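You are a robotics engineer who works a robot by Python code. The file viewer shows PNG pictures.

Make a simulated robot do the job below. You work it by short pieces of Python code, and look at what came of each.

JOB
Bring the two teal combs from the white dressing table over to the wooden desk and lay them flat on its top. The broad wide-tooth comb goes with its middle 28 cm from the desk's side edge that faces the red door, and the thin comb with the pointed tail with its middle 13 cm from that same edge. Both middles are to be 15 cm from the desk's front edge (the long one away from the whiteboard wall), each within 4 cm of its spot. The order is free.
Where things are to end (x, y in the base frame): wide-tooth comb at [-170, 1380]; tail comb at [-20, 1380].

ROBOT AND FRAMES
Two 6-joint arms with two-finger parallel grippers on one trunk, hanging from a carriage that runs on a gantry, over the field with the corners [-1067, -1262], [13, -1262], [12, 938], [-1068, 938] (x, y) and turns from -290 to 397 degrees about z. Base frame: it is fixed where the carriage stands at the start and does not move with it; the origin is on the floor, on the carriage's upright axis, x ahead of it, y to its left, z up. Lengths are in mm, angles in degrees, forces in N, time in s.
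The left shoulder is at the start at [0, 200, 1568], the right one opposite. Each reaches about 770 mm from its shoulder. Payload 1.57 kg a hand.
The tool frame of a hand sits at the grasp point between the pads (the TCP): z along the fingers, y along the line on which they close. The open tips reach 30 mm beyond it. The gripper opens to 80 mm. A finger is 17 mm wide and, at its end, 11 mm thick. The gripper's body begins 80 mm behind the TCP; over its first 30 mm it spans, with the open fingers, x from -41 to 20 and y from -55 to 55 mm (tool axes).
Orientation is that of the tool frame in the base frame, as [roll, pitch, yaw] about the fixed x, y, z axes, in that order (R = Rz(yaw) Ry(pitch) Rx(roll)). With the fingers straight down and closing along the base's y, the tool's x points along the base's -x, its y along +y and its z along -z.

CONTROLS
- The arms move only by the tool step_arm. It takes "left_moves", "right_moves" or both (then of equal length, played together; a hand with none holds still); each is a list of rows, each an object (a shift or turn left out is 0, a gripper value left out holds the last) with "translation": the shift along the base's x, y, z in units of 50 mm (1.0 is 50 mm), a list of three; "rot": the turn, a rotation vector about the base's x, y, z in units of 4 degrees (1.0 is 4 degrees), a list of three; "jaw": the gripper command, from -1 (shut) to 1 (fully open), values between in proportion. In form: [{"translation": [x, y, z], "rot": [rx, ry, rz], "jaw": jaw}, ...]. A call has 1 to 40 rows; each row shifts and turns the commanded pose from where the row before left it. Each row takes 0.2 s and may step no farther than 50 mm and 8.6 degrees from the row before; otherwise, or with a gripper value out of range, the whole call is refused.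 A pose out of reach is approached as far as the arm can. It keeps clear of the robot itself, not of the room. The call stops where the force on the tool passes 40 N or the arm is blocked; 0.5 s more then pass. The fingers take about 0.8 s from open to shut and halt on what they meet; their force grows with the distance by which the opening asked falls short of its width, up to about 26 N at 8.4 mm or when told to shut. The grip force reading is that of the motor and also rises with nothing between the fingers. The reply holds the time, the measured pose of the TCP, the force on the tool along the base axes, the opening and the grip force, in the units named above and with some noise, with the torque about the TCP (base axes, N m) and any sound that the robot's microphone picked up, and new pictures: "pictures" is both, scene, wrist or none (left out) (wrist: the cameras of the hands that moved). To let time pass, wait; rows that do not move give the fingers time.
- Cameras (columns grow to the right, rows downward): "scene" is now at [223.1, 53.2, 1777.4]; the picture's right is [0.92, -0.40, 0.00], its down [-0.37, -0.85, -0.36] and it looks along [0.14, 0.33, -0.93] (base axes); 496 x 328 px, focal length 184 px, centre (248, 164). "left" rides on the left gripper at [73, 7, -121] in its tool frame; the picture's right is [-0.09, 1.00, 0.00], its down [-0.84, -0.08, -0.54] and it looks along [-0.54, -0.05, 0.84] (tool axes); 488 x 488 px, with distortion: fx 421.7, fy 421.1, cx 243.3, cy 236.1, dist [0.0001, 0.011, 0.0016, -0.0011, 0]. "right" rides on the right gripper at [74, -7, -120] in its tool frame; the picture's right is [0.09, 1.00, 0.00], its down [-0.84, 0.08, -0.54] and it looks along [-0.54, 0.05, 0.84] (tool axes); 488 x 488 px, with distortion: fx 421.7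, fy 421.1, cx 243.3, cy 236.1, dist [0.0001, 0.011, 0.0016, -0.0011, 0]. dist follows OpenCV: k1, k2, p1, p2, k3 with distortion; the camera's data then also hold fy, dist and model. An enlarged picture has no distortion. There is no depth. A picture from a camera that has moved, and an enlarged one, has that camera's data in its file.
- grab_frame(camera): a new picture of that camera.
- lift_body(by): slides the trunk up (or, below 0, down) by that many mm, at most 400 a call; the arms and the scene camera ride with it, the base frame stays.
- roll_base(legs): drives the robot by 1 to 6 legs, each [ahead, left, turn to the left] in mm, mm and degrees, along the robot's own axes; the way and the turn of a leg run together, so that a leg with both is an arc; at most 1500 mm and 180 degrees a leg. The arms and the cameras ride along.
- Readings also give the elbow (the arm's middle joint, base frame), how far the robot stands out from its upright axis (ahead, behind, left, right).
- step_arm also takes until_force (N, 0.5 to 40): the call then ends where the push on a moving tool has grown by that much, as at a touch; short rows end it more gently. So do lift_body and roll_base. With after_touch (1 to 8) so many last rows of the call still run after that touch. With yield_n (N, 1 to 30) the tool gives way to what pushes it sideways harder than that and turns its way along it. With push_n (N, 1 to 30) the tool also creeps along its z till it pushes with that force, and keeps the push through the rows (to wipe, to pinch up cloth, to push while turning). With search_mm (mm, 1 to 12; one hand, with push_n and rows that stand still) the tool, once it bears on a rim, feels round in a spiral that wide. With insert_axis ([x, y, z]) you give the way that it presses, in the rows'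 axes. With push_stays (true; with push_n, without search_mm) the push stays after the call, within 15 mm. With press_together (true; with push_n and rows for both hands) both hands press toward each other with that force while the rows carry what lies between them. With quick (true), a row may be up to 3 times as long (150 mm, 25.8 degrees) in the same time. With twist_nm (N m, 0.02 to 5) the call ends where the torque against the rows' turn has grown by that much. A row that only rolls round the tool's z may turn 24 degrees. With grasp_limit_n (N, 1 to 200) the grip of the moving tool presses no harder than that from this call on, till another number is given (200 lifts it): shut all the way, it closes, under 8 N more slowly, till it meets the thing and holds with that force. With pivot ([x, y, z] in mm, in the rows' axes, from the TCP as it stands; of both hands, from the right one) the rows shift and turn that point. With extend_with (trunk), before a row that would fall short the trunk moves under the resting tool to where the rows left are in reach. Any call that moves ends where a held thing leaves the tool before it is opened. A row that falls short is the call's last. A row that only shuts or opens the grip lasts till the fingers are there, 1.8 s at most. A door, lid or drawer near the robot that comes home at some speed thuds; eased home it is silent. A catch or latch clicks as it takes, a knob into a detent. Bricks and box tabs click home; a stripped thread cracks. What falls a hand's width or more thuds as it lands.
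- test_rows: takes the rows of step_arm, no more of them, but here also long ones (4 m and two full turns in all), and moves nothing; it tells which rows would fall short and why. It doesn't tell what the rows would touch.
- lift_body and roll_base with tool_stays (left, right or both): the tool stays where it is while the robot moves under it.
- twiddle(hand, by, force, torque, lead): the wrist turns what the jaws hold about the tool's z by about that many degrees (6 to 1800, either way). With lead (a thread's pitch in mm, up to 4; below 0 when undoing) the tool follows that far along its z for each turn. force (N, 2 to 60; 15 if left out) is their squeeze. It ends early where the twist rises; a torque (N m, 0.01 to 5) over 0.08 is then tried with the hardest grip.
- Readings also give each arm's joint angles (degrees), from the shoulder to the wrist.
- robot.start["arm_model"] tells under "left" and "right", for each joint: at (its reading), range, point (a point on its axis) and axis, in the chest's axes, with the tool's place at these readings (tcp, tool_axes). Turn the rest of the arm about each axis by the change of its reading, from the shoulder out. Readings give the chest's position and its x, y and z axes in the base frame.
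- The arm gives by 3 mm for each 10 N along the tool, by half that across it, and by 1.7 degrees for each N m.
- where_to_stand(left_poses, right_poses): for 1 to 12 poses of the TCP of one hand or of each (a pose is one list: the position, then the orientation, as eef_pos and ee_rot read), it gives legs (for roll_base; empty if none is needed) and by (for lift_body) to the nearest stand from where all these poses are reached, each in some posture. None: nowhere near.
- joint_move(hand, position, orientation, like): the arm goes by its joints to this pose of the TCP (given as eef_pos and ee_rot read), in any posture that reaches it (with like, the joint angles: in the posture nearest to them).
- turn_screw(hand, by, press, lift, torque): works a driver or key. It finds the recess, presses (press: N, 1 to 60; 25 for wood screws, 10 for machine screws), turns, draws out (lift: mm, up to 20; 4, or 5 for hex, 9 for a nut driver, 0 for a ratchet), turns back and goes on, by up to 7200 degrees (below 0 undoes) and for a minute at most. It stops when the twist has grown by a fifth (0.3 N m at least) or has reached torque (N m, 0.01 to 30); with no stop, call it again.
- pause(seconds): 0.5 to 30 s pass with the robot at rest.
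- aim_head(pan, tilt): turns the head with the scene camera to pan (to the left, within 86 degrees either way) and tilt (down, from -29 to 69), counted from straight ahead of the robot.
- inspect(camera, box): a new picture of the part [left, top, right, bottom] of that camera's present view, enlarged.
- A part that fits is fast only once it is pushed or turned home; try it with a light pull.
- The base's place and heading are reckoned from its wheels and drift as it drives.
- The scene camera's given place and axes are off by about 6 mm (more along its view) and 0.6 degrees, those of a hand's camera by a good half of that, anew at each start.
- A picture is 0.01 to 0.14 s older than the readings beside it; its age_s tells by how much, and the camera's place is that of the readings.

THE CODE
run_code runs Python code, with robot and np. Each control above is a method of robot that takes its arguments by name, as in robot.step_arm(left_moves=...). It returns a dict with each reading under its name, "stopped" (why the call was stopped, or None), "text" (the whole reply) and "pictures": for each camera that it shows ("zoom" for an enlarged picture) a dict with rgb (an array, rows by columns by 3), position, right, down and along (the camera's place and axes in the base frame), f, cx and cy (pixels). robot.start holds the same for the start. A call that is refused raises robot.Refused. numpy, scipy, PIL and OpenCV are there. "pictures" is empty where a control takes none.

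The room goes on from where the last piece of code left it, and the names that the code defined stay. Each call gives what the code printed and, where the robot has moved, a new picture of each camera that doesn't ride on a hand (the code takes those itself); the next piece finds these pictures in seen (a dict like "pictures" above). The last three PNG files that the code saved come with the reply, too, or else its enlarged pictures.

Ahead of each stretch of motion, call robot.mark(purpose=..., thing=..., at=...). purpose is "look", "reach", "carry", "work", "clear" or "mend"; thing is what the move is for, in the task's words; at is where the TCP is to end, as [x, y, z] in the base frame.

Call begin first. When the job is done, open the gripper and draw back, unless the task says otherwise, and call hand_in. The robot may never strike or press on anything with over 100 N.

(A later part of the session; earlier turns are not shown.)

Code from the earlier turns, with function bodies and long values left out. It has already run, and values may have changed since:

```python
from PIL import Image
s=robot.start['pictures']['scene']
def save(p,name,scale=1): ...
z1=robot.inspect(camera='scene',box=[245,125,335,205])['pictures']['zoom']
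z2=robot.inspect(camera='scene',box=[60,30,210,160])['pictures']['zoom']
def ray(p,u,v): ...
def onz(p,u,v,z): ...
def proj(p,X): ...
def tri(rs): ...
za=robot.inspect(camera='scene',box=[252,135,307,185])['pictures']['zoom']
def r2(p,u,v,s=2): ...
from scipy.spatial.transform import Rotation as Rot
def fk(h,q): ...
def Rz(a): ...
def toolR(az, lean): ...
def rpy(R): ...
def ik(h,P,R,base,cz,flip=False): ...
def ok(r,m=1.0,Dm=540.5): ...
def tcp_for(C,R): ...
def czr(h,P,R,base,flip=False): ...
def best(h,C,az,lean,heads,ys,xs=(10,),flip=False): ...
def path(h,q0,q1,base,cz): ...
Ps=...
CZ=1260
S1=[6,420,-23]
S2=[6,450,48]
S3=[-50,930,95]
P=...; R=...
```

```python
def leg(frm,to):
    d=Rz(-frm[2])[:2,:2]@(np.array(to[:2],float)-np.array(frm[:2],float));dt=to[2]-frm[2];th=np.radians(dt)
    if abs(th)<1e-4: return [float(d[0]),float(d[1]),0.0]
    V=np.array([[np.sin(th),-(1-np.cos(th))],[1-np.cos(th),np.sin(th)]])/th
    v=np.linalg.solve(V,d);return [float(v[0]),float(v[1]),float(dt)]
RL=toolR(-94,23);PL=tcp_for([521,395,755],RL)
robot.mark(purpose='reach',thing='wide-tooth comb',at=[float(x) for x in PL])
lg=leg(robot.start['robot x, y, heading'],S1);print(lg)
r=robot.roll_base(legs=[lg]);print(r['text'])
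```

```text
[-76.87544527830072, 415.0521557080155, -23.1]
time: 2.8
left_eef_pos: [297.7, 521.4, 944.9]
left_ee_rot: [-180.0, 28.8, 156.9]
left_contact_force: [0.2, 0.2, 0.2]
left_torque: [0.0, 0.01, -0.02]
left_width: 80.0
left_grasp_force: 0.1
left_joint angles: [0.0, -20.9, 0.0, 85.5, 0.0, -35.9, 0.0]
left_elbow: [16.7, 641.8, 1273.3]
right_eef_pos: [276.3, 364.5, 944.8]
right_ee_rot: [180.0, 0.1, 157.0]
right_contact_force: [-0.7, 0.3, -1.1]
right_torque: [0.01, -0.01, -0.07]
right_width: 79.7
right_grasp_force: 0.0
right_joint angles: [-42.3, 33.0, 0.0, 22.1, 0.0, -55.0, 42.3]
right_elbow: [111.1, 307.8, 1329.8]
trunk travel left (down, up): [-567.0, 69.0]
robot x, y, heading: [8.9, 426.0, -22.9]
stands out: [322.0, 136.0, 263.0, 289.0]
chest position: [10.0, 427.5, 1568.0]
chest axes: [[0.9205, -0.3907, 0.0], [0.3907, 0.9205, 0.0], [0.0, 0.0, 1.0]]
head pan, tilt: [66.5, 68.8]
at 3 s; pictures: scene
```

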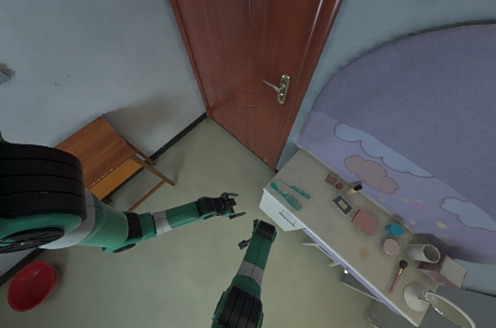

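```python
st=r
zd=robot.inspect(camera='scene',box=[258,170,322,220])['pictures']['zoom'];save(zd,'zd.png',2)
ze=robot.inspect(camera='scene',box=[50,105,190,205])['pictures']['zoom'];save(ze,'ze.png',2)
l1=robot.grab_frame(camera='left')['pictures']['left'];r1=robot.grab_frame(camera='right')['pictures']['right']
Image.fromarray(np.hstack([l1['rgb'],r1['rgb']])).save('w.png')
import cv2
def combs(p,z,minpx=150):
    hsv=cv2.cvtColor(np.ascontiguousarray(p['rgb']).astype(np.uint8),cv2.COLOR_RGB2HSV)
    m=((hsv[...,0]>78)&(hsv[...,0]<96)&(hsv[...,1]>110)&(hsv[...,2]>35)).astype(np.uint8)
    m2=cv2.morphologyEx(m,cv2.MORPH_CLOSE,np.ones((3,3),np.uint8))
    n,lab=cv2.connectedComponents(m2);out=[]
    for i in range(1,n):
        vs,us=np.nonzero((lab==i)&(m>0))
        if len(us)<minpx: continue
        d=np.array(p['along'])+((us-p['cx'])/p['f'])[:,None]*p['right']+((vs-p['cy'])/p.get('fy',p['f']))[:,None]*p['down']
        X=p['position']+d*((z-p['position'][2])/d[:,2])[:,None]
        out.append(X[:,:2])
    return out
def topview(p,z,x0,x1,y0,y1,res=4):
    xs=np.arange(x0,x1,1/res);ys=np.arange(y1,y0,-1/res);X,Y=np.meshgrid(xs,ys)
    D=np.stack([X,Y,np.full_like(X,z)],-1)-p['position'];w=D@p['along']
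    u=p['cx']+p['f']*(D@p['right'])/w;v=p['cy']+p.get('fy',p['f'])*(D@p['down'])/w
    u[w<=0]=-1
    im=cv2.remap(np.ascontiguousarray(p['rgb']).astype(np.uint8),u.astype(np.float32),v.astype(np.float32),cv2.INTER_CUBIC)
    for x in range(int(np.ceil(x0/20)*20),x1,20):
        cv2.line(im,(int((x-x0)*res),0),(int((x-x0)*res),im.shape[0]),(200,200,0),1);cv2.putText(im,str(x),(int((x-x0)*res)+2,12),0,0.4,(255,255,255))
    for y in range(int(np.ceil(y0/20)*20),y1,20):
        cv2.line(im,(0,int((y1-y)*res)),(im.shape[1],int((y1-y)*res)),(200,200,0),1);cv2.putText(im,str(y),(2,int((y1-y)*res)-2),0,0.4,(255,255,255))
    return im
for p in (za,zd):
    for X in combs(p,760): print(len(X),X.mean(0),X.min(0),X.max(0))
Image.fromarray(np.hstack([topview(p,760,470,650,250,510,3) for p in (za,zd)])).save('tv.png')
```

```text
3867 [600.4 339.2] [572.6 269.3] [625.5 477.3]
7048 [528.  365.2] [506.7 272.8] [556.6 484.8]
4531 [597.9 342.2] [570.3 271.5] [623.6 481.1]
8405 [525.4 369.6] [504.5 274.9] [554.6 487.5]
at 3 s; pictures: ze.png, w.png, tv.png
```

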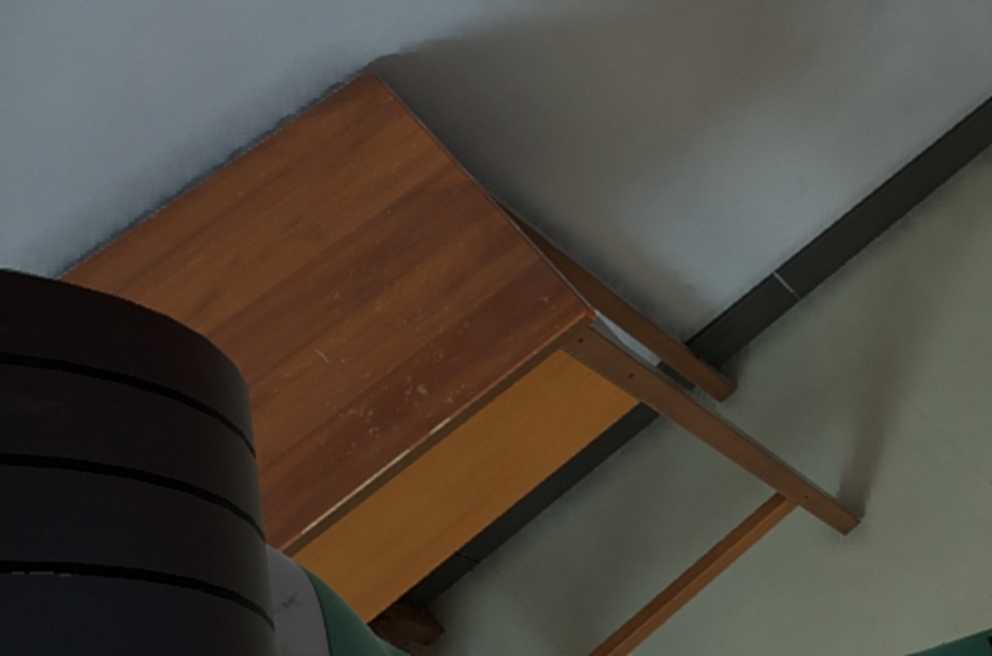

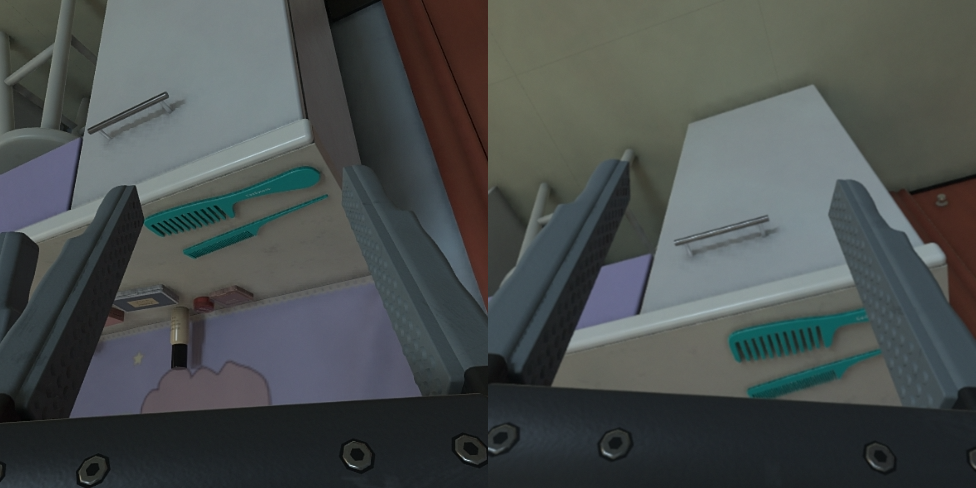

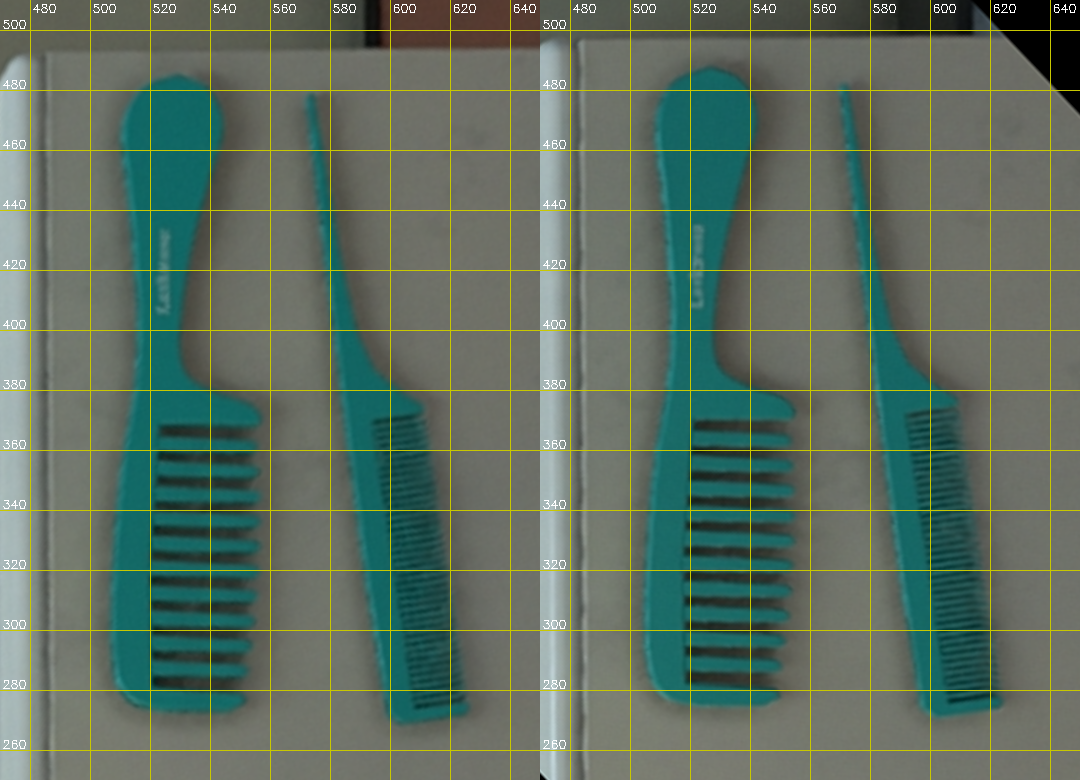

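```python
print('desk',tri([ray(z2,333,133),r2(ze,596,316)]),tri([ray(z2,301,46),r2(ze,372,72)]))
l1z=robot.inspect(camera='left',box=[135,110,335,310])['pictures']['zoom']
r1z=robot.inspect(camera='right',box=[225,250,405,430])['pictures']['zoom']
Image.fromarray(np.hstack([topview(p,760,470,650,250,510,3) for p in (l1z,r1z)])).save('tv.png')
l1n=robot.inspect(camera='left',box=[205,160,290,245])['pictures']['zoom'];save(l1n,'n.png',2)
l1e=robot.inspect(camera='left',box=[255,110,340,195])['pictures']['zoom'];save(l1e,'e.png',2)
```

```text
desk (array([ 108.9, 1180.9,  792.7]), [np.float64(3.654648924188616), np.float64(3.654648924188591)]) (array([ 104.8, 1591.5,  767.6]), [np.float64(3.457542010205233), np.float64(3.457542010205283)])
at 3 s; pictures: tv.png, n.png, e.png
```

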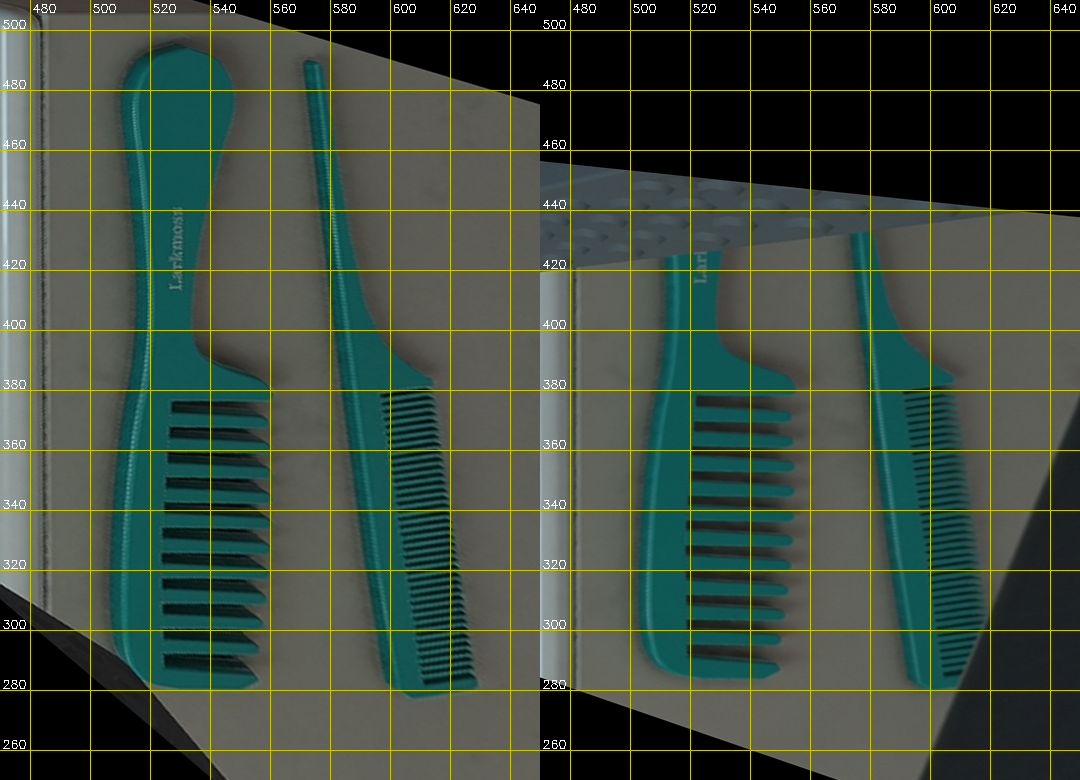

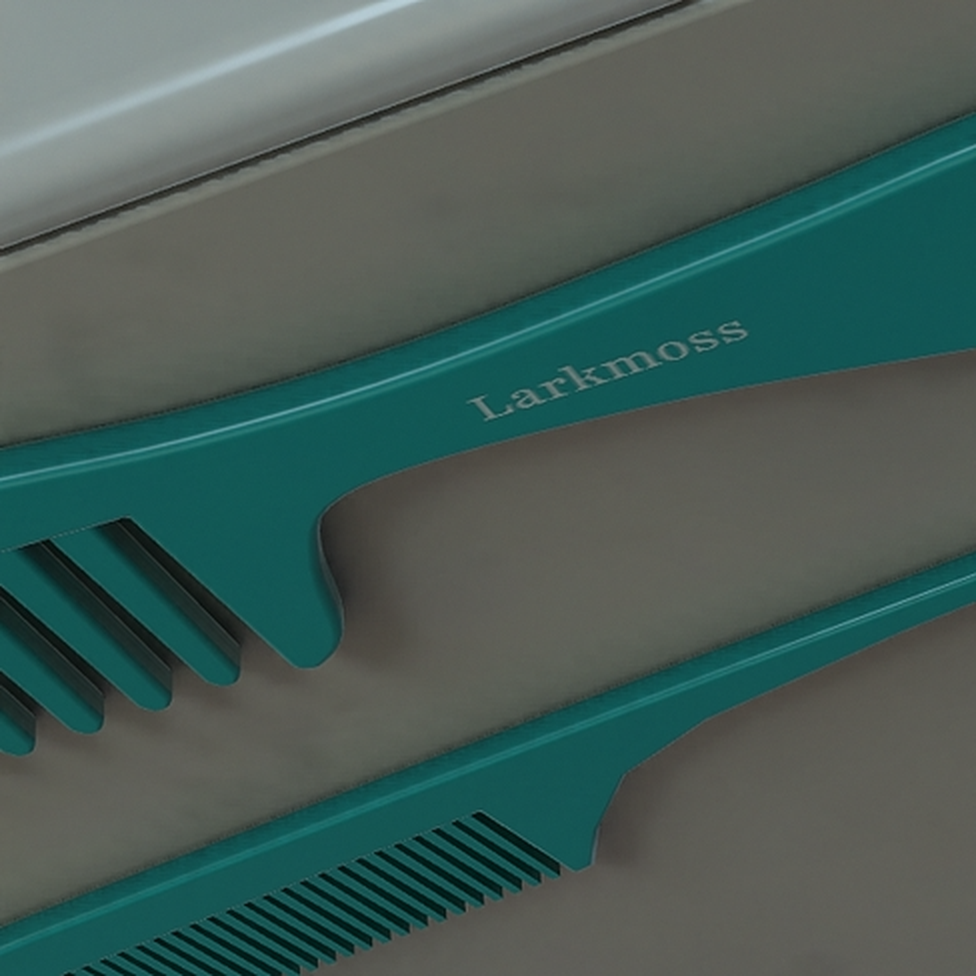

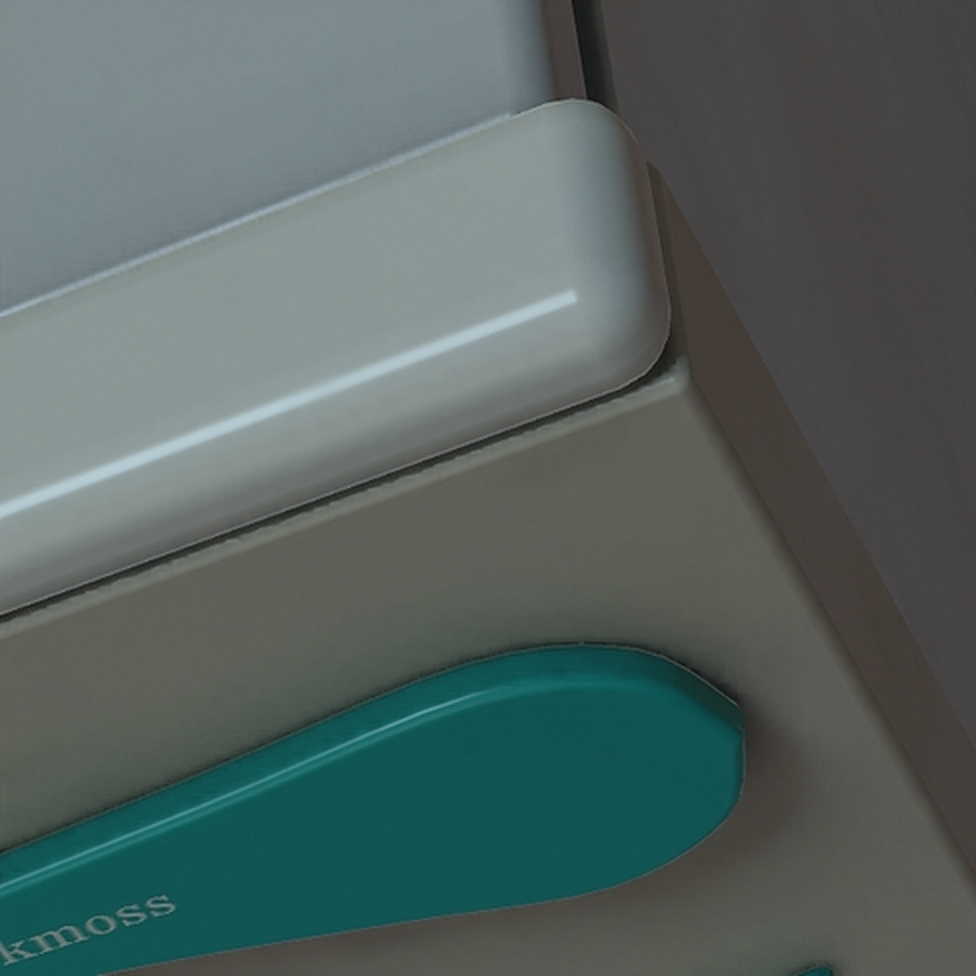

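```python
def fl(x): return [float(v) for v in x]
def base_of(st): 
    a=np.array(st['chest axes']);c=st['chest position'];return [c[0],c[1],float(np.degrees(np.arctan2(a[0][1],a[0][0])))]
RL=toolR(-92,23);PL=tcp_for([523,409,758],RL)
q,D=ik('left',PL+[0,0,55],RL,base_of(st),CZ,True);print(q,D,ik('left',PL,RL,base_of(st),CZ,True))
robot.mark(purpose='reach',thing='wide-tooth comb',at=fl(PL))
try:
    st=robot.joint_move(hand='left',position=fl(PL+[0,0,55+308]),orientation=fl(rpy(RL)),like=fl(q));print(st['text'])
except robot.Refused as e: print('refused',e)
```

```text
[   8.8   38.5    0.    61.4 -157.5   94.4  105. ] 497.8972810284203 (array([   8.8,   40.1,    0. ,   44.9, -157.2,   80.6,   99.3]), np.float64(523.3652717854093))
time: 6.6
left_eef_pos: [522.4, 414.2, 1150.8]
left_ee_rot: [-179.8, 23.0, 88.1]
left_contact_force: [-1.2, -0.1, 0.3]
left_torque: [-0.03, -0.01, -0.02]
left_width: 80.0
left_grasp_force: 0.1
left_joint angles: [8.9, 39.0, 0.0, 60.4, -157.4, 94.1, 104.8]
left_elbow: [296.4, 558.1, 1353.6]
right_eef_pos: [276.4, 364.9, 944.7]
right_ee_rot: [180.0, 0.1, 157.0]
right_contact_force: [0.4, 0.4, -0.4]
right_torque: [-0.01, 0.03, -0.01]
right_width: 79.7
right_grasp_force: 0.1
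right_joint angles: [-42.3, 33.0, 0.0, 22.0, 0.0, -55.0, 42.3]
right_elbow: [111.1, 307.8, 1329.8]
trunk travel left (down, up): [-567.0, 69.0]
robot x, y, heading: [9.0, 426.5, -22.9]
stands out: [534.0, 94.0, 326.0, 289.0]
chest position: [10.1, 428.0, 1568.0]
chest axes: [[0.9204, -0.3909, 0.0], [0.3909, 0.9204, 0.0], [0.0, 0.0, 1.0]]
head pan, tilt: [66.5, 68.8]
at 7 s; pictures: scene
```

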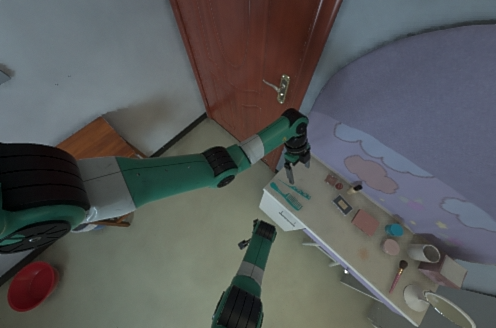

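```python
l2=robot.grab_frame(camera='left')['pictures']['left']
st=robot.lift_body(by=-308);print(st['text'])
l3=robot.grab_frame(camera='left')['pictures']['left'];save(l3,'l3.png',2)
Image.fromarray(topview(l3,762,470,650,250,510,3)).save('tv.png')
```

```text
time: 10.6
left_eef_pos: [523.4, 413.6, 845.1]
left_ee_rot: [-179.9, 23.1, 88.0]
left_contact_force: [0.5, -0.3, -0.1]
left_torque: [-0.03, 0.0, -0.02]
left_width: 80.0
left_grasp_force: 0.2
left_joint angles: [8.9, 39.0, 0.0, 60.7, -157.4, 94.3, 104.8]
left_elbow: [298.3, 558.8, 1043.5]
right_eef_pos: [276.4, 364.8, 636.0]
right_ee_rot: [180.0, 0.1, 157.0]
right_contact_force: [0.3, 0.1, 0.0]
right_torque: [0.02, 0.01, -0.05]
right_width: 79.7
right_grasp_force: 0.0
right_joint angles: [-42.3, 33.0, 0.0, 22.1, 0.0, -55.1, 42.3]
right_elbow: [113.2, 309.1, 1023.8]
trunk travel left (down, up): [-259.0, 377.0]
robot x, y, heading: [9.0, 426.5, -22.9]
stands out: [535.0, 94.0, 326.0, 289.0]
chest position: [7.6, 428.8, 1258.5]
chest axes: [[0.9204, -0.3909, 0.0001], [0.3909, 0.9204, 0.0001], [-0.0001, 0.0, 1.0]]
head pan, tilt: [66.5, 68.8]
at 11 s; pictures: scene, l3.png, tv.png
```

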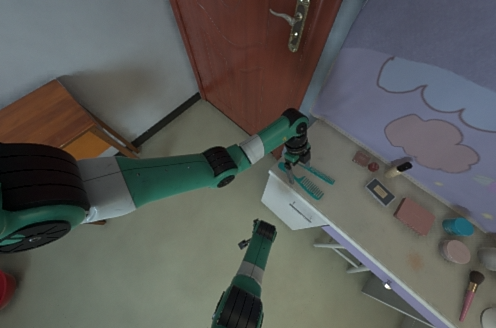

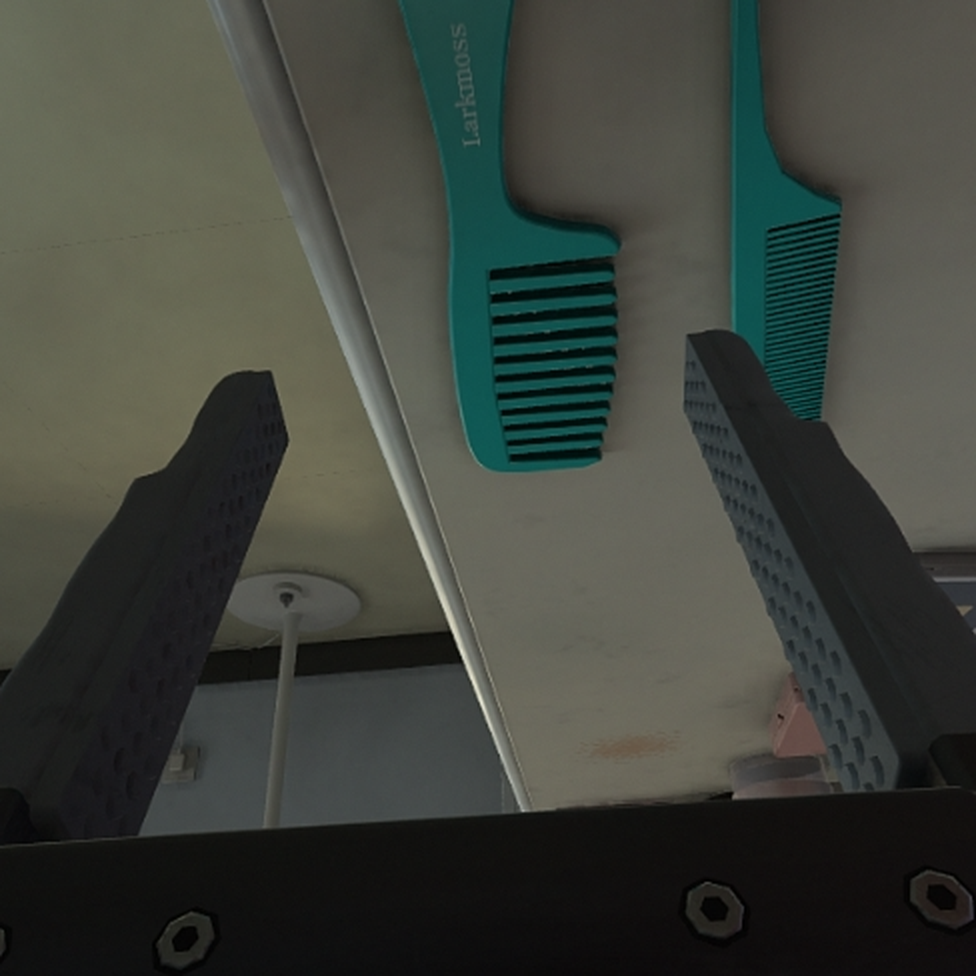

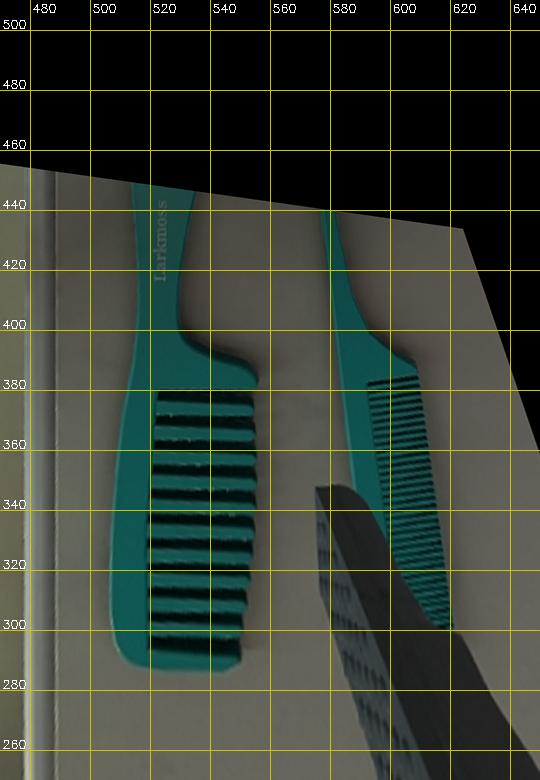

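```python
print(tri([r2(l3,487,270),r2(l1n,130,517)]))
print(tri([r2(l3,767,231),r2(l1n,480,811)]))
print(tri([r2(l3,480,146),r2(l1n,485,421)]))
def pose(st,h): return np.array(st[h+'_eef_pos'],float),Rot.from_euler('xyz',st[h+'_ee_rot'],degrees=True).as_matrix()
P,R=pose(st,'left')
for t in ([8.5,-40,30],[8.5,40,30],[-8.5,-40,30],[-8.5,40,30]): print(t,2*proj(l3,P+R@t))
for z in (756,758,760,762): print(z,onz(l3,487/2,270/2,z),onz(l3,510/2,462/2,z),onz(l3,443/2,165/2,z),onz(l3,502/2,160/2,z))
```

```text
(array([522.3, 380.2, 763.4]), [np.float64(0.7576616060977477), np.float64(0.7576616060976767)])
(array([592.5, 381.6, 762.4]), [np.float64(0.6241654194330629), np.float64(0.6241654194328101)])
(array([525.2, 416.6, 763.8]), [np.float64(0.5482735101382107), np.float64(0.548273510138053)])
[8.5, -40, 30] [278.8 358. ]
[8.5, 40, 30] [692.7 321.9]
[-8.5, -40, 30] [297.5 433.2]
[-8.5, 40, 30] [689.5 400.8]
756 [521.8 374.5 756. ] [518.9 284.5 756. ] [515.5 408.2 756. ] [529.3 407.5 756. ]
758 [521.9 376.4 758. ] [519.1 287.4 758. ] [515.7 409.6 758. ] [529.4 408.9 758. ]
760 [522.  378.2 760. ] [519.3 290.3 760. ] [516. 411. 760.] [529.4 410.4 760. ]
762 [522.2 380.  762. ] [519.5 293.1 762. ] [516.2 412.4 762. ] [529.5 411.8 762. ]
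at 11 s; pictures: none, as the robot has not moved
```

```python
def jaw(w): return float(w/40-1)
def row(d=(0,0,0),rv=(0,0,0),j=None):
    r={'translation':fl(np.array(d)/50),'rot':fl(np.array(rv)/4)}
    if j is not None: r['jaw']=float(j)
    return r
def brief(st,h):
    print(st.get('stopped'),st['time'],{k[len(h)+1:]:v for k,v in st.items() if k.startswith(h)},st['chest position'])
    P,R=pose(st,h);print('   corner',P+R@[8.5,0,30])
P,R=pose(st,'left')
PL=tcp_for([523.5,415,756],RL)
robot.mark(purpose='reach',thing='wide-tooth comb',at=fl(PL))
d=PL+[0,0,16]-P
rows=[row(d*f,j=jaw(36)) for f in (0.25,0.35,0.27,0.13)]
print(robot.test_rows(left_moves=rows+[row((0,0,-25))])['text'])
st=robot.step_arm(left_moves=rows,pictures='wrist');brief(st,'left')
l4=st['pictures']['left'];save(l4,'l4.png',2)
```

```text
every row is in reach
None 11.8 {'eef_pos': [523.6, 418.7, 802.7], 'ee_rot': [-179.9, 23.2, 88.0], 'contact_force': [-0.4, -1.2, 0.5], 'torque': [-0.01, -0.02, 0.02], 'width': 35.4, 'grasp_force': 0.0, 'joint angles': [9.8, 39.7, 0.0, 49.0, -157.2, 84.5, 99.8], 'elbow': [299.1, 560.8, 1046.6], "joints allow a turn about the tool's z of": [270.0, -70.0]} [7.5, 428.8, 1258.6]
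   corner [523.4 414.7 771.8]
at 12 s; pictures: scene, l4.png
```

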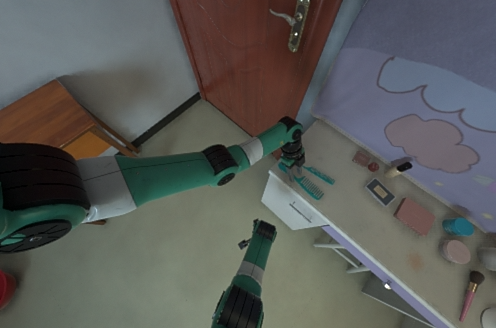

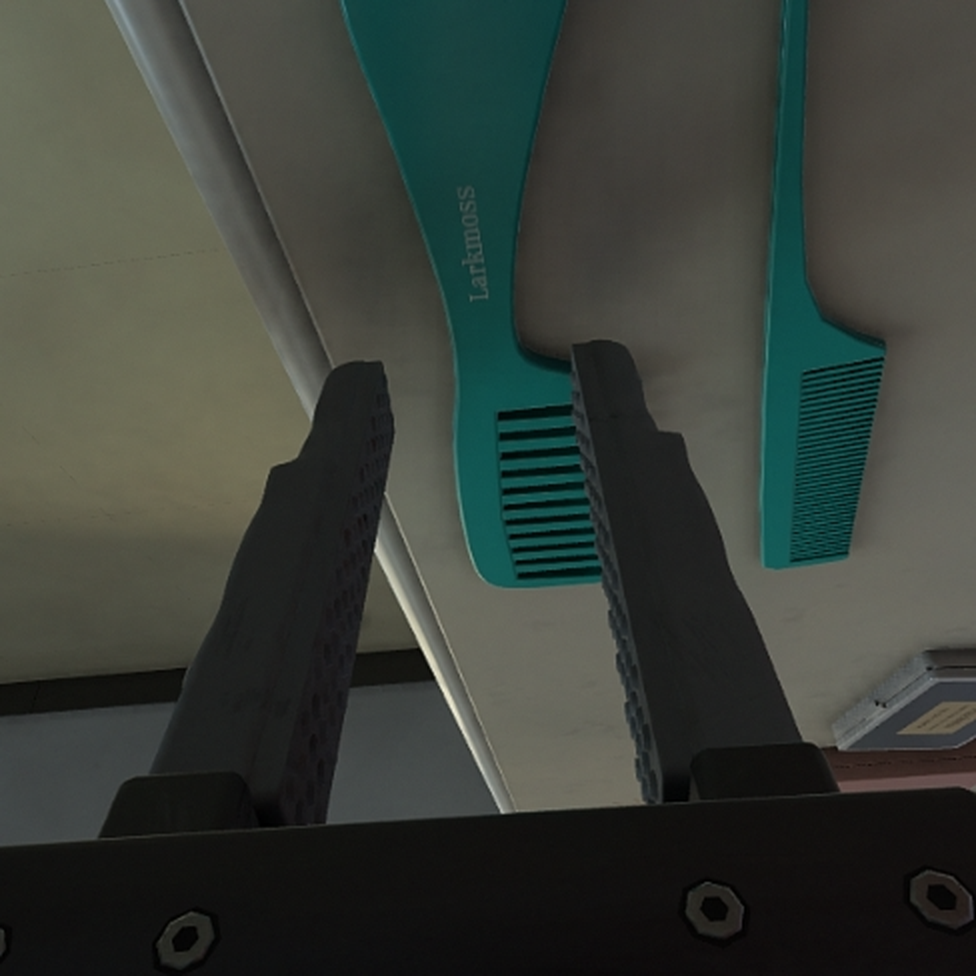

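```python
print(tri([r2(l3,487+6,270-12),r2(l4,498+6,411-12)]),tri([r2(l3,480+6,146-12),r2(l4,488+6,301-12)]))
print(tri([r2(l3,487,270),r2(l4,498,411)]),tri([r2(l3,480,146),r2(l4,488,301)]))
rows=[row((0,0,-4))]*2+[row((0,0,-2))]+[row((0,0,-1))]*12
st=robot.step_arm(left_moves=rows,until_force=3,pictures='wrist');brief(st,'left');print(st['text'][:300])
l5=st['pictures']['left'];save(l5,'l5.png',2)
```

```text
(array([524.7, 381.6, 759.7]), [np.float64(0.6357598755440517), np.float64(0.6357598755439977)]) (array([527. , 419.6, 763.2]), [np.float64(0.201307577534137), np.float64(0.20130757753402337)])
(array([522.8, 378.9, 760.9]), [np.float64(0.7207745725997345), np.float64(0.7207745725996548)]) (array([525.5, 417.4, 764. ]), [np.float64(0.28217920061389357), np.float64(0.282179200613969)])
stopped in row 13 (left hand): the force on the tool changed by as much as was asked; the commanded pose now lies on the row's line, as far along as the tool got 15.0 {'eef_pos': [523.9, 418.7, 783.9], 'ee_rot': [-179.9, 23.1, 88.0], 'contact_force': [0.0, 0.1, 0.5], 'torque': [0.04, -0.02, -0.02], 'width': 35.4, 'grasp_force': 0.1, 'joint angles': [9.6, 40.8, 0.0, 42.6, -157.0, 79.6, 97.9], 'elbow': [303.6, 563.1, 1053.1], "joints allow a turn about the tool's z of": [270.0, -70.0]} [7.5, 428.8, 1258.5]
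   corner [523.7 414.8 753. ]
time: 15.0
left_eef_pos: [523.9, 418.7, 783.9]
left_ee_rot: [-179.9, 23.1, 88.0]
left_contact_force: [0.0, 0.1, 0.5]
left_torque: [0.04, -0.02, -0.02]
left_width: 35.4
left_grasp_force: 0.1
left_joint angles: [9.6, 40.8, 0.0, 42.6, -157.0, 79.6, 97.9]
left_elbow: [303.6, 563.1, 1053.1]
right_eef_pos
at 15 s; pictures: scene, l5.png
```

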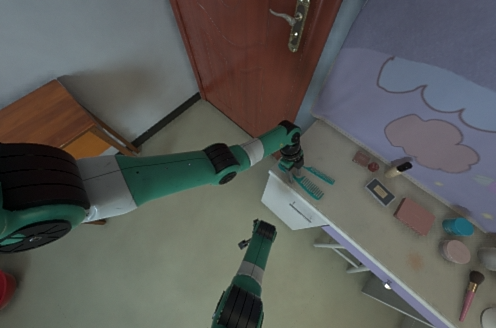

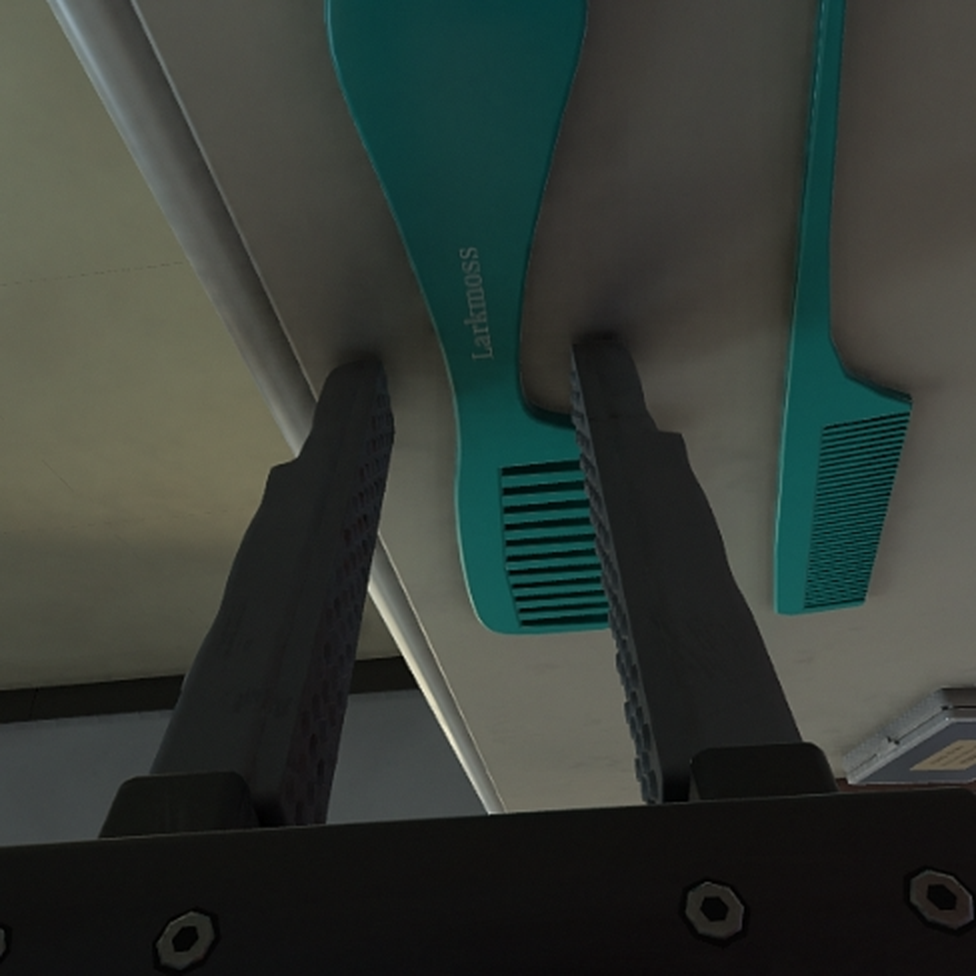

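```python
st=robot.step_arm(left_moves=[row(j=-1)],pictures='wrist');brief(st,'left')
l6=st['pictures']['left'];save(l6,'l6.png',2);gL=st
```

```text
None 15.7 {'eef_pos': [522.4, 419.2, 784.9], 'ee_rot': [-179.9, 23.1, 88.0], 'contact_force': [0.1, -0.8, 0.0], 'mean force': [0.13, 0.03, 0.46], 'torque': [0.02, 0.01, 0.0], 'width': 16.5, 'grasp_force': 25.7, 'joint angles': [9.7, 40.6, 0.0, 43.2, -157.0, 79.9, 98.0], 'elbow': [301.6, 559.7, 1048.3], "joints allow a turn about the tool's z of": [270.0, -70.0]} [7.5, 428.8, 1258.6]
   corner [522.2 415.3 754. ]
at 16 s; pictures: scene, l6.png
```

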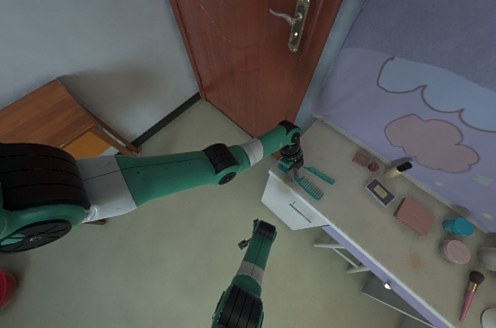

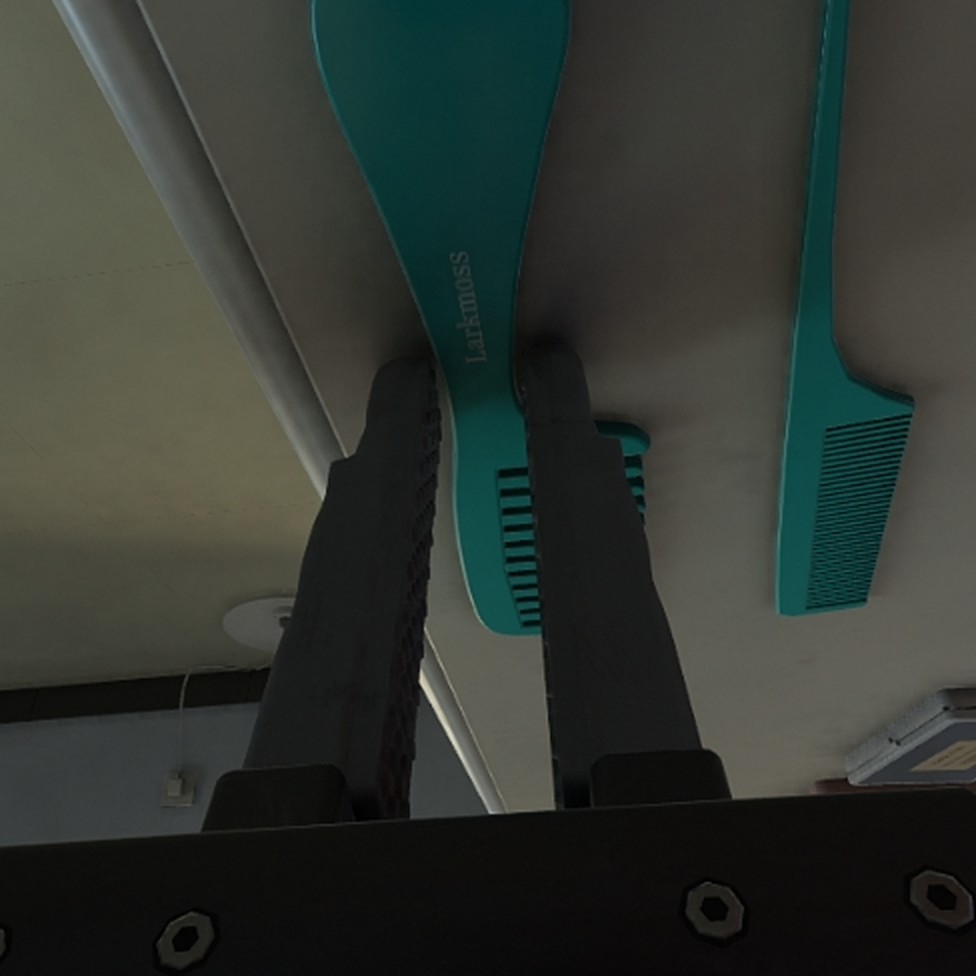

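```python
robot.mark(purpose='carry',thing='wide-tooth comb',at=[-190,1355,790])
st=robot.step_arm(left_moves=[row((0,0,z)) for z in (6,14,24,26,18,7)],pictures='wrist');brief(st,'left')
l7=st['pictures']['left'];save(l7,'l7.png',2)
zf=robot.inspect(camera='scene',box=[260,135,360,215])['pictures']['zoom'];save(zf,'zf.png',2)
```

```text
None 17.4 {'eef_pos': [523.1, 416.7, 880.0], 'ee_rot': [-180.0, 23.1, 87.9], 'contact_force': [0.0, 0.1, -0.1], 'torque': [0.01, 0.0, 0.0], 'width': 16.5, 'grasp_force': 26.0, 'joint angles': [9.6, 39.7, 0.0, 68.1, -156.8, 102.0, 107.4], 'elbow': [301.8, 561.9, 1047.1], "joints allow a turn about the tool's z of": [280.0, -60.0]} [7.5, 428.8, 1258.6]
   corner [523.  412.8 849.1]
at 17 s; pictures: scene, l7.png, zf.png
```

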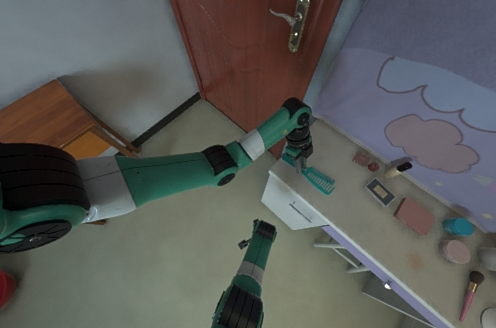

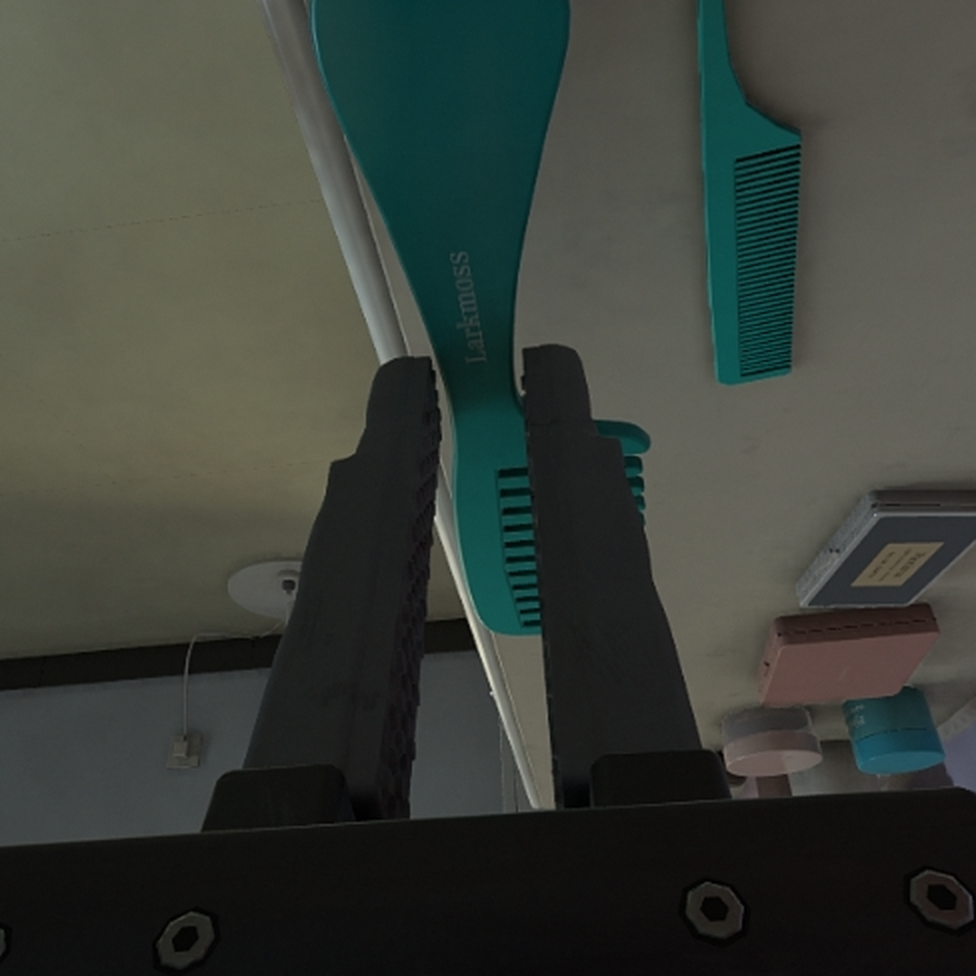

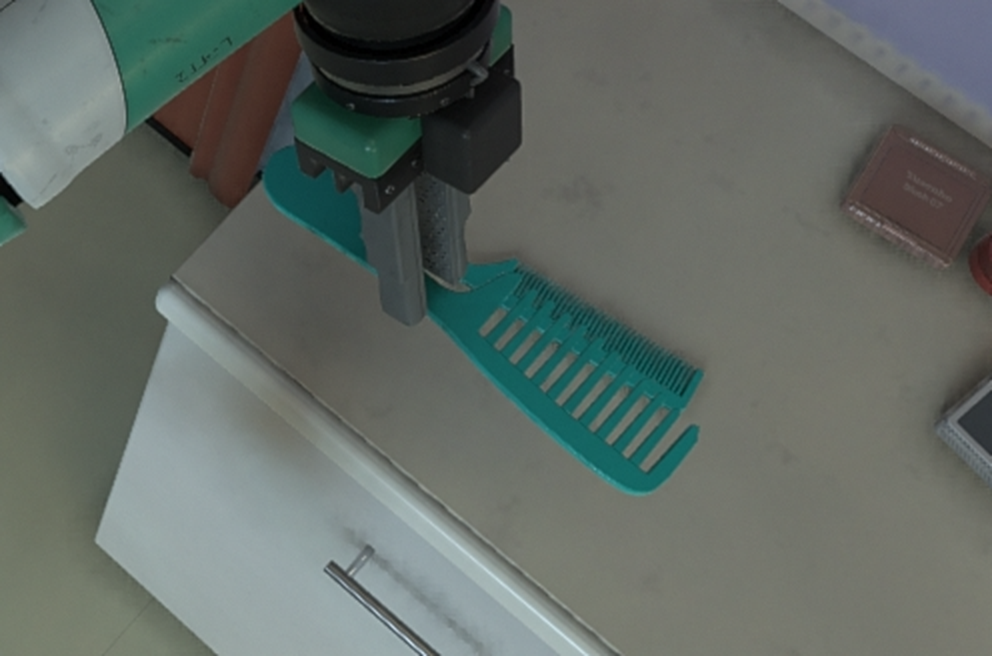

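```python
print([onz(l7,u/2+3,v/2-6,759) for u,v in [(700,130),(719,384),(801,135),(792,372),(735,158)]])
RR=toolR(-81.7,23);PR=tcp_for([600.5,355,753],RR)
q0=np.array(st['right_joint angles'])
for S2 in ([9,427,45],[9,427,52]):
    print(ik('right',PR,RR,S2,1258,True));q,D=ik('right',PR+[0,0,65],RR,S2,1258,True);print(q,D)
    Ps,Rs,dev,rot=path('right',q0,q,S2,1258);print(dev,rot);print(np.array([p+30*R[:,2] for p,R in zip(Ps,Rs)]).round().tolist())
    for j1 in (-30,-20,-10,0):
        qq=q.copy();qq[0]=j1
        Ps,Rs,dev,rot=path('right',q0,qq,S2,1258);print(j1,dev,Ps[-1])
```

```text
[array([584.6, 392.1, 759. ]), array([601.4, 284.4, 759. ]), array([612.2, 386.5, 759. ]), array([627.6, 286.9, 759. ]), array([595.2, 381.9, 759. ])]
(array([ 24.9,  46.7,   0. ,  30.9, 157.3,  83.1, -74.3]), np.float64(536.5836995072913))
[ 24.9  42.2   0.   56.  157.  102.1 -82.3] 507.38896358302884
362.5426254677522 232.01420629674527
[[167.0, 652.0, 605.0], [185.0, 759.0, 642.0], [257.0, 845.0, 712.0], [374.0, 881.0, 795.0], [507.0, 850.0, 869.0], [624.0, 762.0, 916.0], [701.0, 640.0, 928.0], [727.0, 517.0, 909.0], [708.0, 421.0, 873.0], [660.0, 365.0, 838.0], [602.0, 347.0, 821.0]]
-30 237.00760660436094 [349.2 695.9 849. ]
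-20 267.6272301514845 [417.4 655.1 849. ]
-10 291.90820177122805 [477.4 603.1 849. ]
0 312.84422745686084 [527.5 541.5 849. ]
(array([ 33.4,  37.7,   0. ,  48.8, 157.4,  90.8, -79.1]), np.float64(518.2261914695451))
[ 33.4  36.7   0.   66.5 156.4 106.1 -85.7] 487.9342981528955
386.4960673245116 241.53603963269722
[[139.0, 670.0, 605.0], [151.0, 781.0, 643.0], [224.0, 874.0, 717.0], [347.0, 915.0, 804.0], [491.0, 884.0, 881.0], [619.0, 790.0, 929.0], [702.0, 660.0, 940.0], [730.0, 529.0, 917.0], [711.0, 427.0, 877.0], [661.0, 368.0, 839.0], [602.0, 347.0, 821.0]]
-30 248.59118601516096 [311.6 716.4 849. ]
-20 277.196896034659 [381.  684.9 849. ]
-10 300.23970748366554 [443.9 641.9 849. ]
0 320.37541244044036 [498.3 588.5 849. ]
at 17 s; pictures: none, as the robot has not moved
```

```python
from scipy.optimize import minimize
S2=[9,427,51]
qh,D=ik('right',PR+[0,0,55],RR,S2,1258,True);print(qh)
def tabdist(p):
    lo=np.array([470,-600,0]);hi=np.array([850,510,756]);return np.linalg.norm(np.maximum(0,np.maximum(lo-p,p-hi)))
def full(x): return np.array([x[0],x[1],0,x[2],x[3],x[4],x[5]])
def cost(x,verbose=False):
    q1=full(x)
    A,RA,dev,ra=path('right',q0,q1,S2,1258);B,RB,_,rb=path('right',q1,qh,S2,1258)
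    L=np.linalg.norm(np.diff(A,axis=0),axis=1).sum()+np.linalg.norm(np.diff(B,axis=0),axis=1).sum()
    ca=min(tabdist(p+30*R[:,2]) for p,R in zip(A,RA))
    cb=min(tabdist(p+R@t) for p,R in zip(B,RB) for t in ([8,50,30],[8,-50,30],[95,0,-110]))
    J=np.abs(q1-q0).sum()+np.abs(qh-q1).sum()
    if verbose: print(q1,'L',L,'rot',ra,rb,'dev',dev,ca,cb,J);print(A.round().tolist());print(B.round().tolist())
    return L+1.5*(ra+rb)+0.7*J+5*max(0,dev-120)+5*max(0,170-ca)+10*max(0,54-cb)
res=minimize(cost,[-10,10,70,110,50,-40],method='Powell',bounds=[(-60,60),(-5,60),(25,120),(60,155),(40,105),(-120,60)])
cost(res.x,True);q1=full(res.x)
```

```text
[ 32.1  37.2   0.   63.  156.7 103.6 -84.3]
[-42.3  14.4   0.   25.   60.   70.1 -62. ] L 841.2762170975564 rot 131.94961174490703 152.98936062402873 dev 120.0000046284785 218.7154586611308 33.19095791863322 599.4886270840772
[[143.0, 668.0, 635.0], [125.0, 698.0, 629.0], [116.0, 727.0, 632.0], [117.0, 753.0, 642.0], [129.0, 773.0, 658.0], [151.0, 785.0, 677.0], [182.0, 786.0, 698.0], [218.0, 776.0, 719.0], [257.0, 753.0, 740.0], [294.0, 718.0, 759.0], [326.0, 672.0, 778.0]]
[[326.0, 672.0, 778.0], [392.0, 647.0, 797.0], [447.0, 609.0, 810.0], [490.0, 566.0, 816.0], [520.0, 521.0, 818.0], [541.0, 480.0, 817.0], [555.0, 444.0, 815.0], [565.0, 416.0, 814.0], [575.0, 394.0, 816.0], [586.0, 376.0, 825.0], [600.0, 359.0, 839.0]]
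at 17 s; pictures: none, as the robot has not moved
```

```python
from scipy.optimize import differential_evolution
def cost2(x):
    q1=full(x);z=fk('right',q1)[0][2]+1258
    return cost(x)+5*max(0,850-z)-4*min(max(0,path('right',q0,q1,S2,1258)[2]-120),40)
outs=[]
for x0 in ([-35,10,60,100,60,-45],[-20,0,75,90,55,-40],[-10,0,80,120,70,-60]):
    res=minimize(cost2,x0,method='Nelder-Mead',bounds=[(-60,60),(-5,60),(25,120),(60,155),(40,105),(-120,60)],options={'maxfev':500})
    print(res.fun);cost(res.x,True);outs.append(res)
```

```text
1873.4558314924454
[-11.6  14.2   0.   52.1  60.   42.3 -58.4] L 944.2698856564332 rot 126.85296376839135 131.59102579368817 dev 147.08007755956402 204.11021809185956 44.5406029420767 599.7798762201372
[[143.0, 668.0, 635.0], [146.0, 706.0, 637.0], [159.0, 744.0, 648.0], [183.0, 778.0, 667.0], [218.0, 803.0, 692.0], [262.0, 818.0, 721.0], [312.0, 818.0, 751.0], [366.0, 805.0, 781.0], [418.0, 776.0, 809.0], [467.0, 733.0, 832.0], [507.0, 677.0, 850.0]]
[[507.0, 677.0, 850.0], [555.0, 633.0, 867.0], [592.0, 582.0, 876.0], [618.0, 531.0, 878.0], [633.0, 482.0, 873.0], [637.0, 440.0, 864.0], [635.0, 406.0, 853.0], [628.0, 382.0, 843.0], [619.0, 367.0, 836.0], [609.0, 360.0, 834.0], [600.0, 359.0, 839.0]]
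1890.9606100139467
[-13.7  -0.    0.   69.6  60.   40.1 -73.1] L 872.2470548473011 rot 130.81189943109152 139.08946484070236 dev 135.6113216293269 170.1243723287871 39.07646739983818 641.4498016114421
[[143.0, 668.0, 635.0], [144.0, 702.0, 634.0], [155.0, 734.0, 642.0], [176.0, 762.0, 659.0], [206.0, 783.0, 683.0], [245.0, 792.0, 712.0], [289.0, 788.0, 743.0], [336.0, 771.0, 774.0], [383.0, 738.0, 804.0], [426.0, 693.0, 829.0], [460.0, 636.0, 850.0]]
[[460.0, 636.0, 850.0], [512.0, 600.0, 864.0], [554.0, 558.0, 870.0], [585.0, 514.0, 870.0], [605.0, 471.0, 864.0], [615.0, 433.0, 854.0], [618.0, 402.0, 844.0], [616.0, 380.0, 835.0], [611.0, 367.0, 830.0], [605.0, 360.0, 831.0], [600.0, 359.0, 839.0]]
1890.8119386870778
[-13.7   0.    0.   69.6  60.   40.  -71.9] L 872.4287217407957 rot 130.34694181448884 138.61937691987833 dev 135.56872351449226 170.22849627592748 38.96358487907412 641.4298058871149
[[143.0, 668.0, 635.0], [144.0, 702.0, 634.0], [155.0, 734.0, 642.0], [176.0, 762.0, 659.0], [206.0, 783.0, 683.0], [245.0, 792.0, 712.0], [289.0, 788.0, 743.0], [337.0, 771.0, 774.0], [383.0, 738.0, 804.0], [426.0, 693.0, 829.0], [461.0, 636.0, 850.0]]
[[461.0, 636.0, 850.0], [512.0, 601.0, 864.0], [554.0, 558.0, 871.0], [585.0, 514.0, 870.0], [605.0, 471.0, 864.0], [615.0, 433.0, 855.0], [618.0, 402.0, 844.0], [616.0, 380.0, 835.0], [611.0, 367.0, 830.0], [605.0, 360.0, 831.0], [600.0, 359.0, 839.0]]
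at 17 s; pictures: none, as the robot has not moved
```

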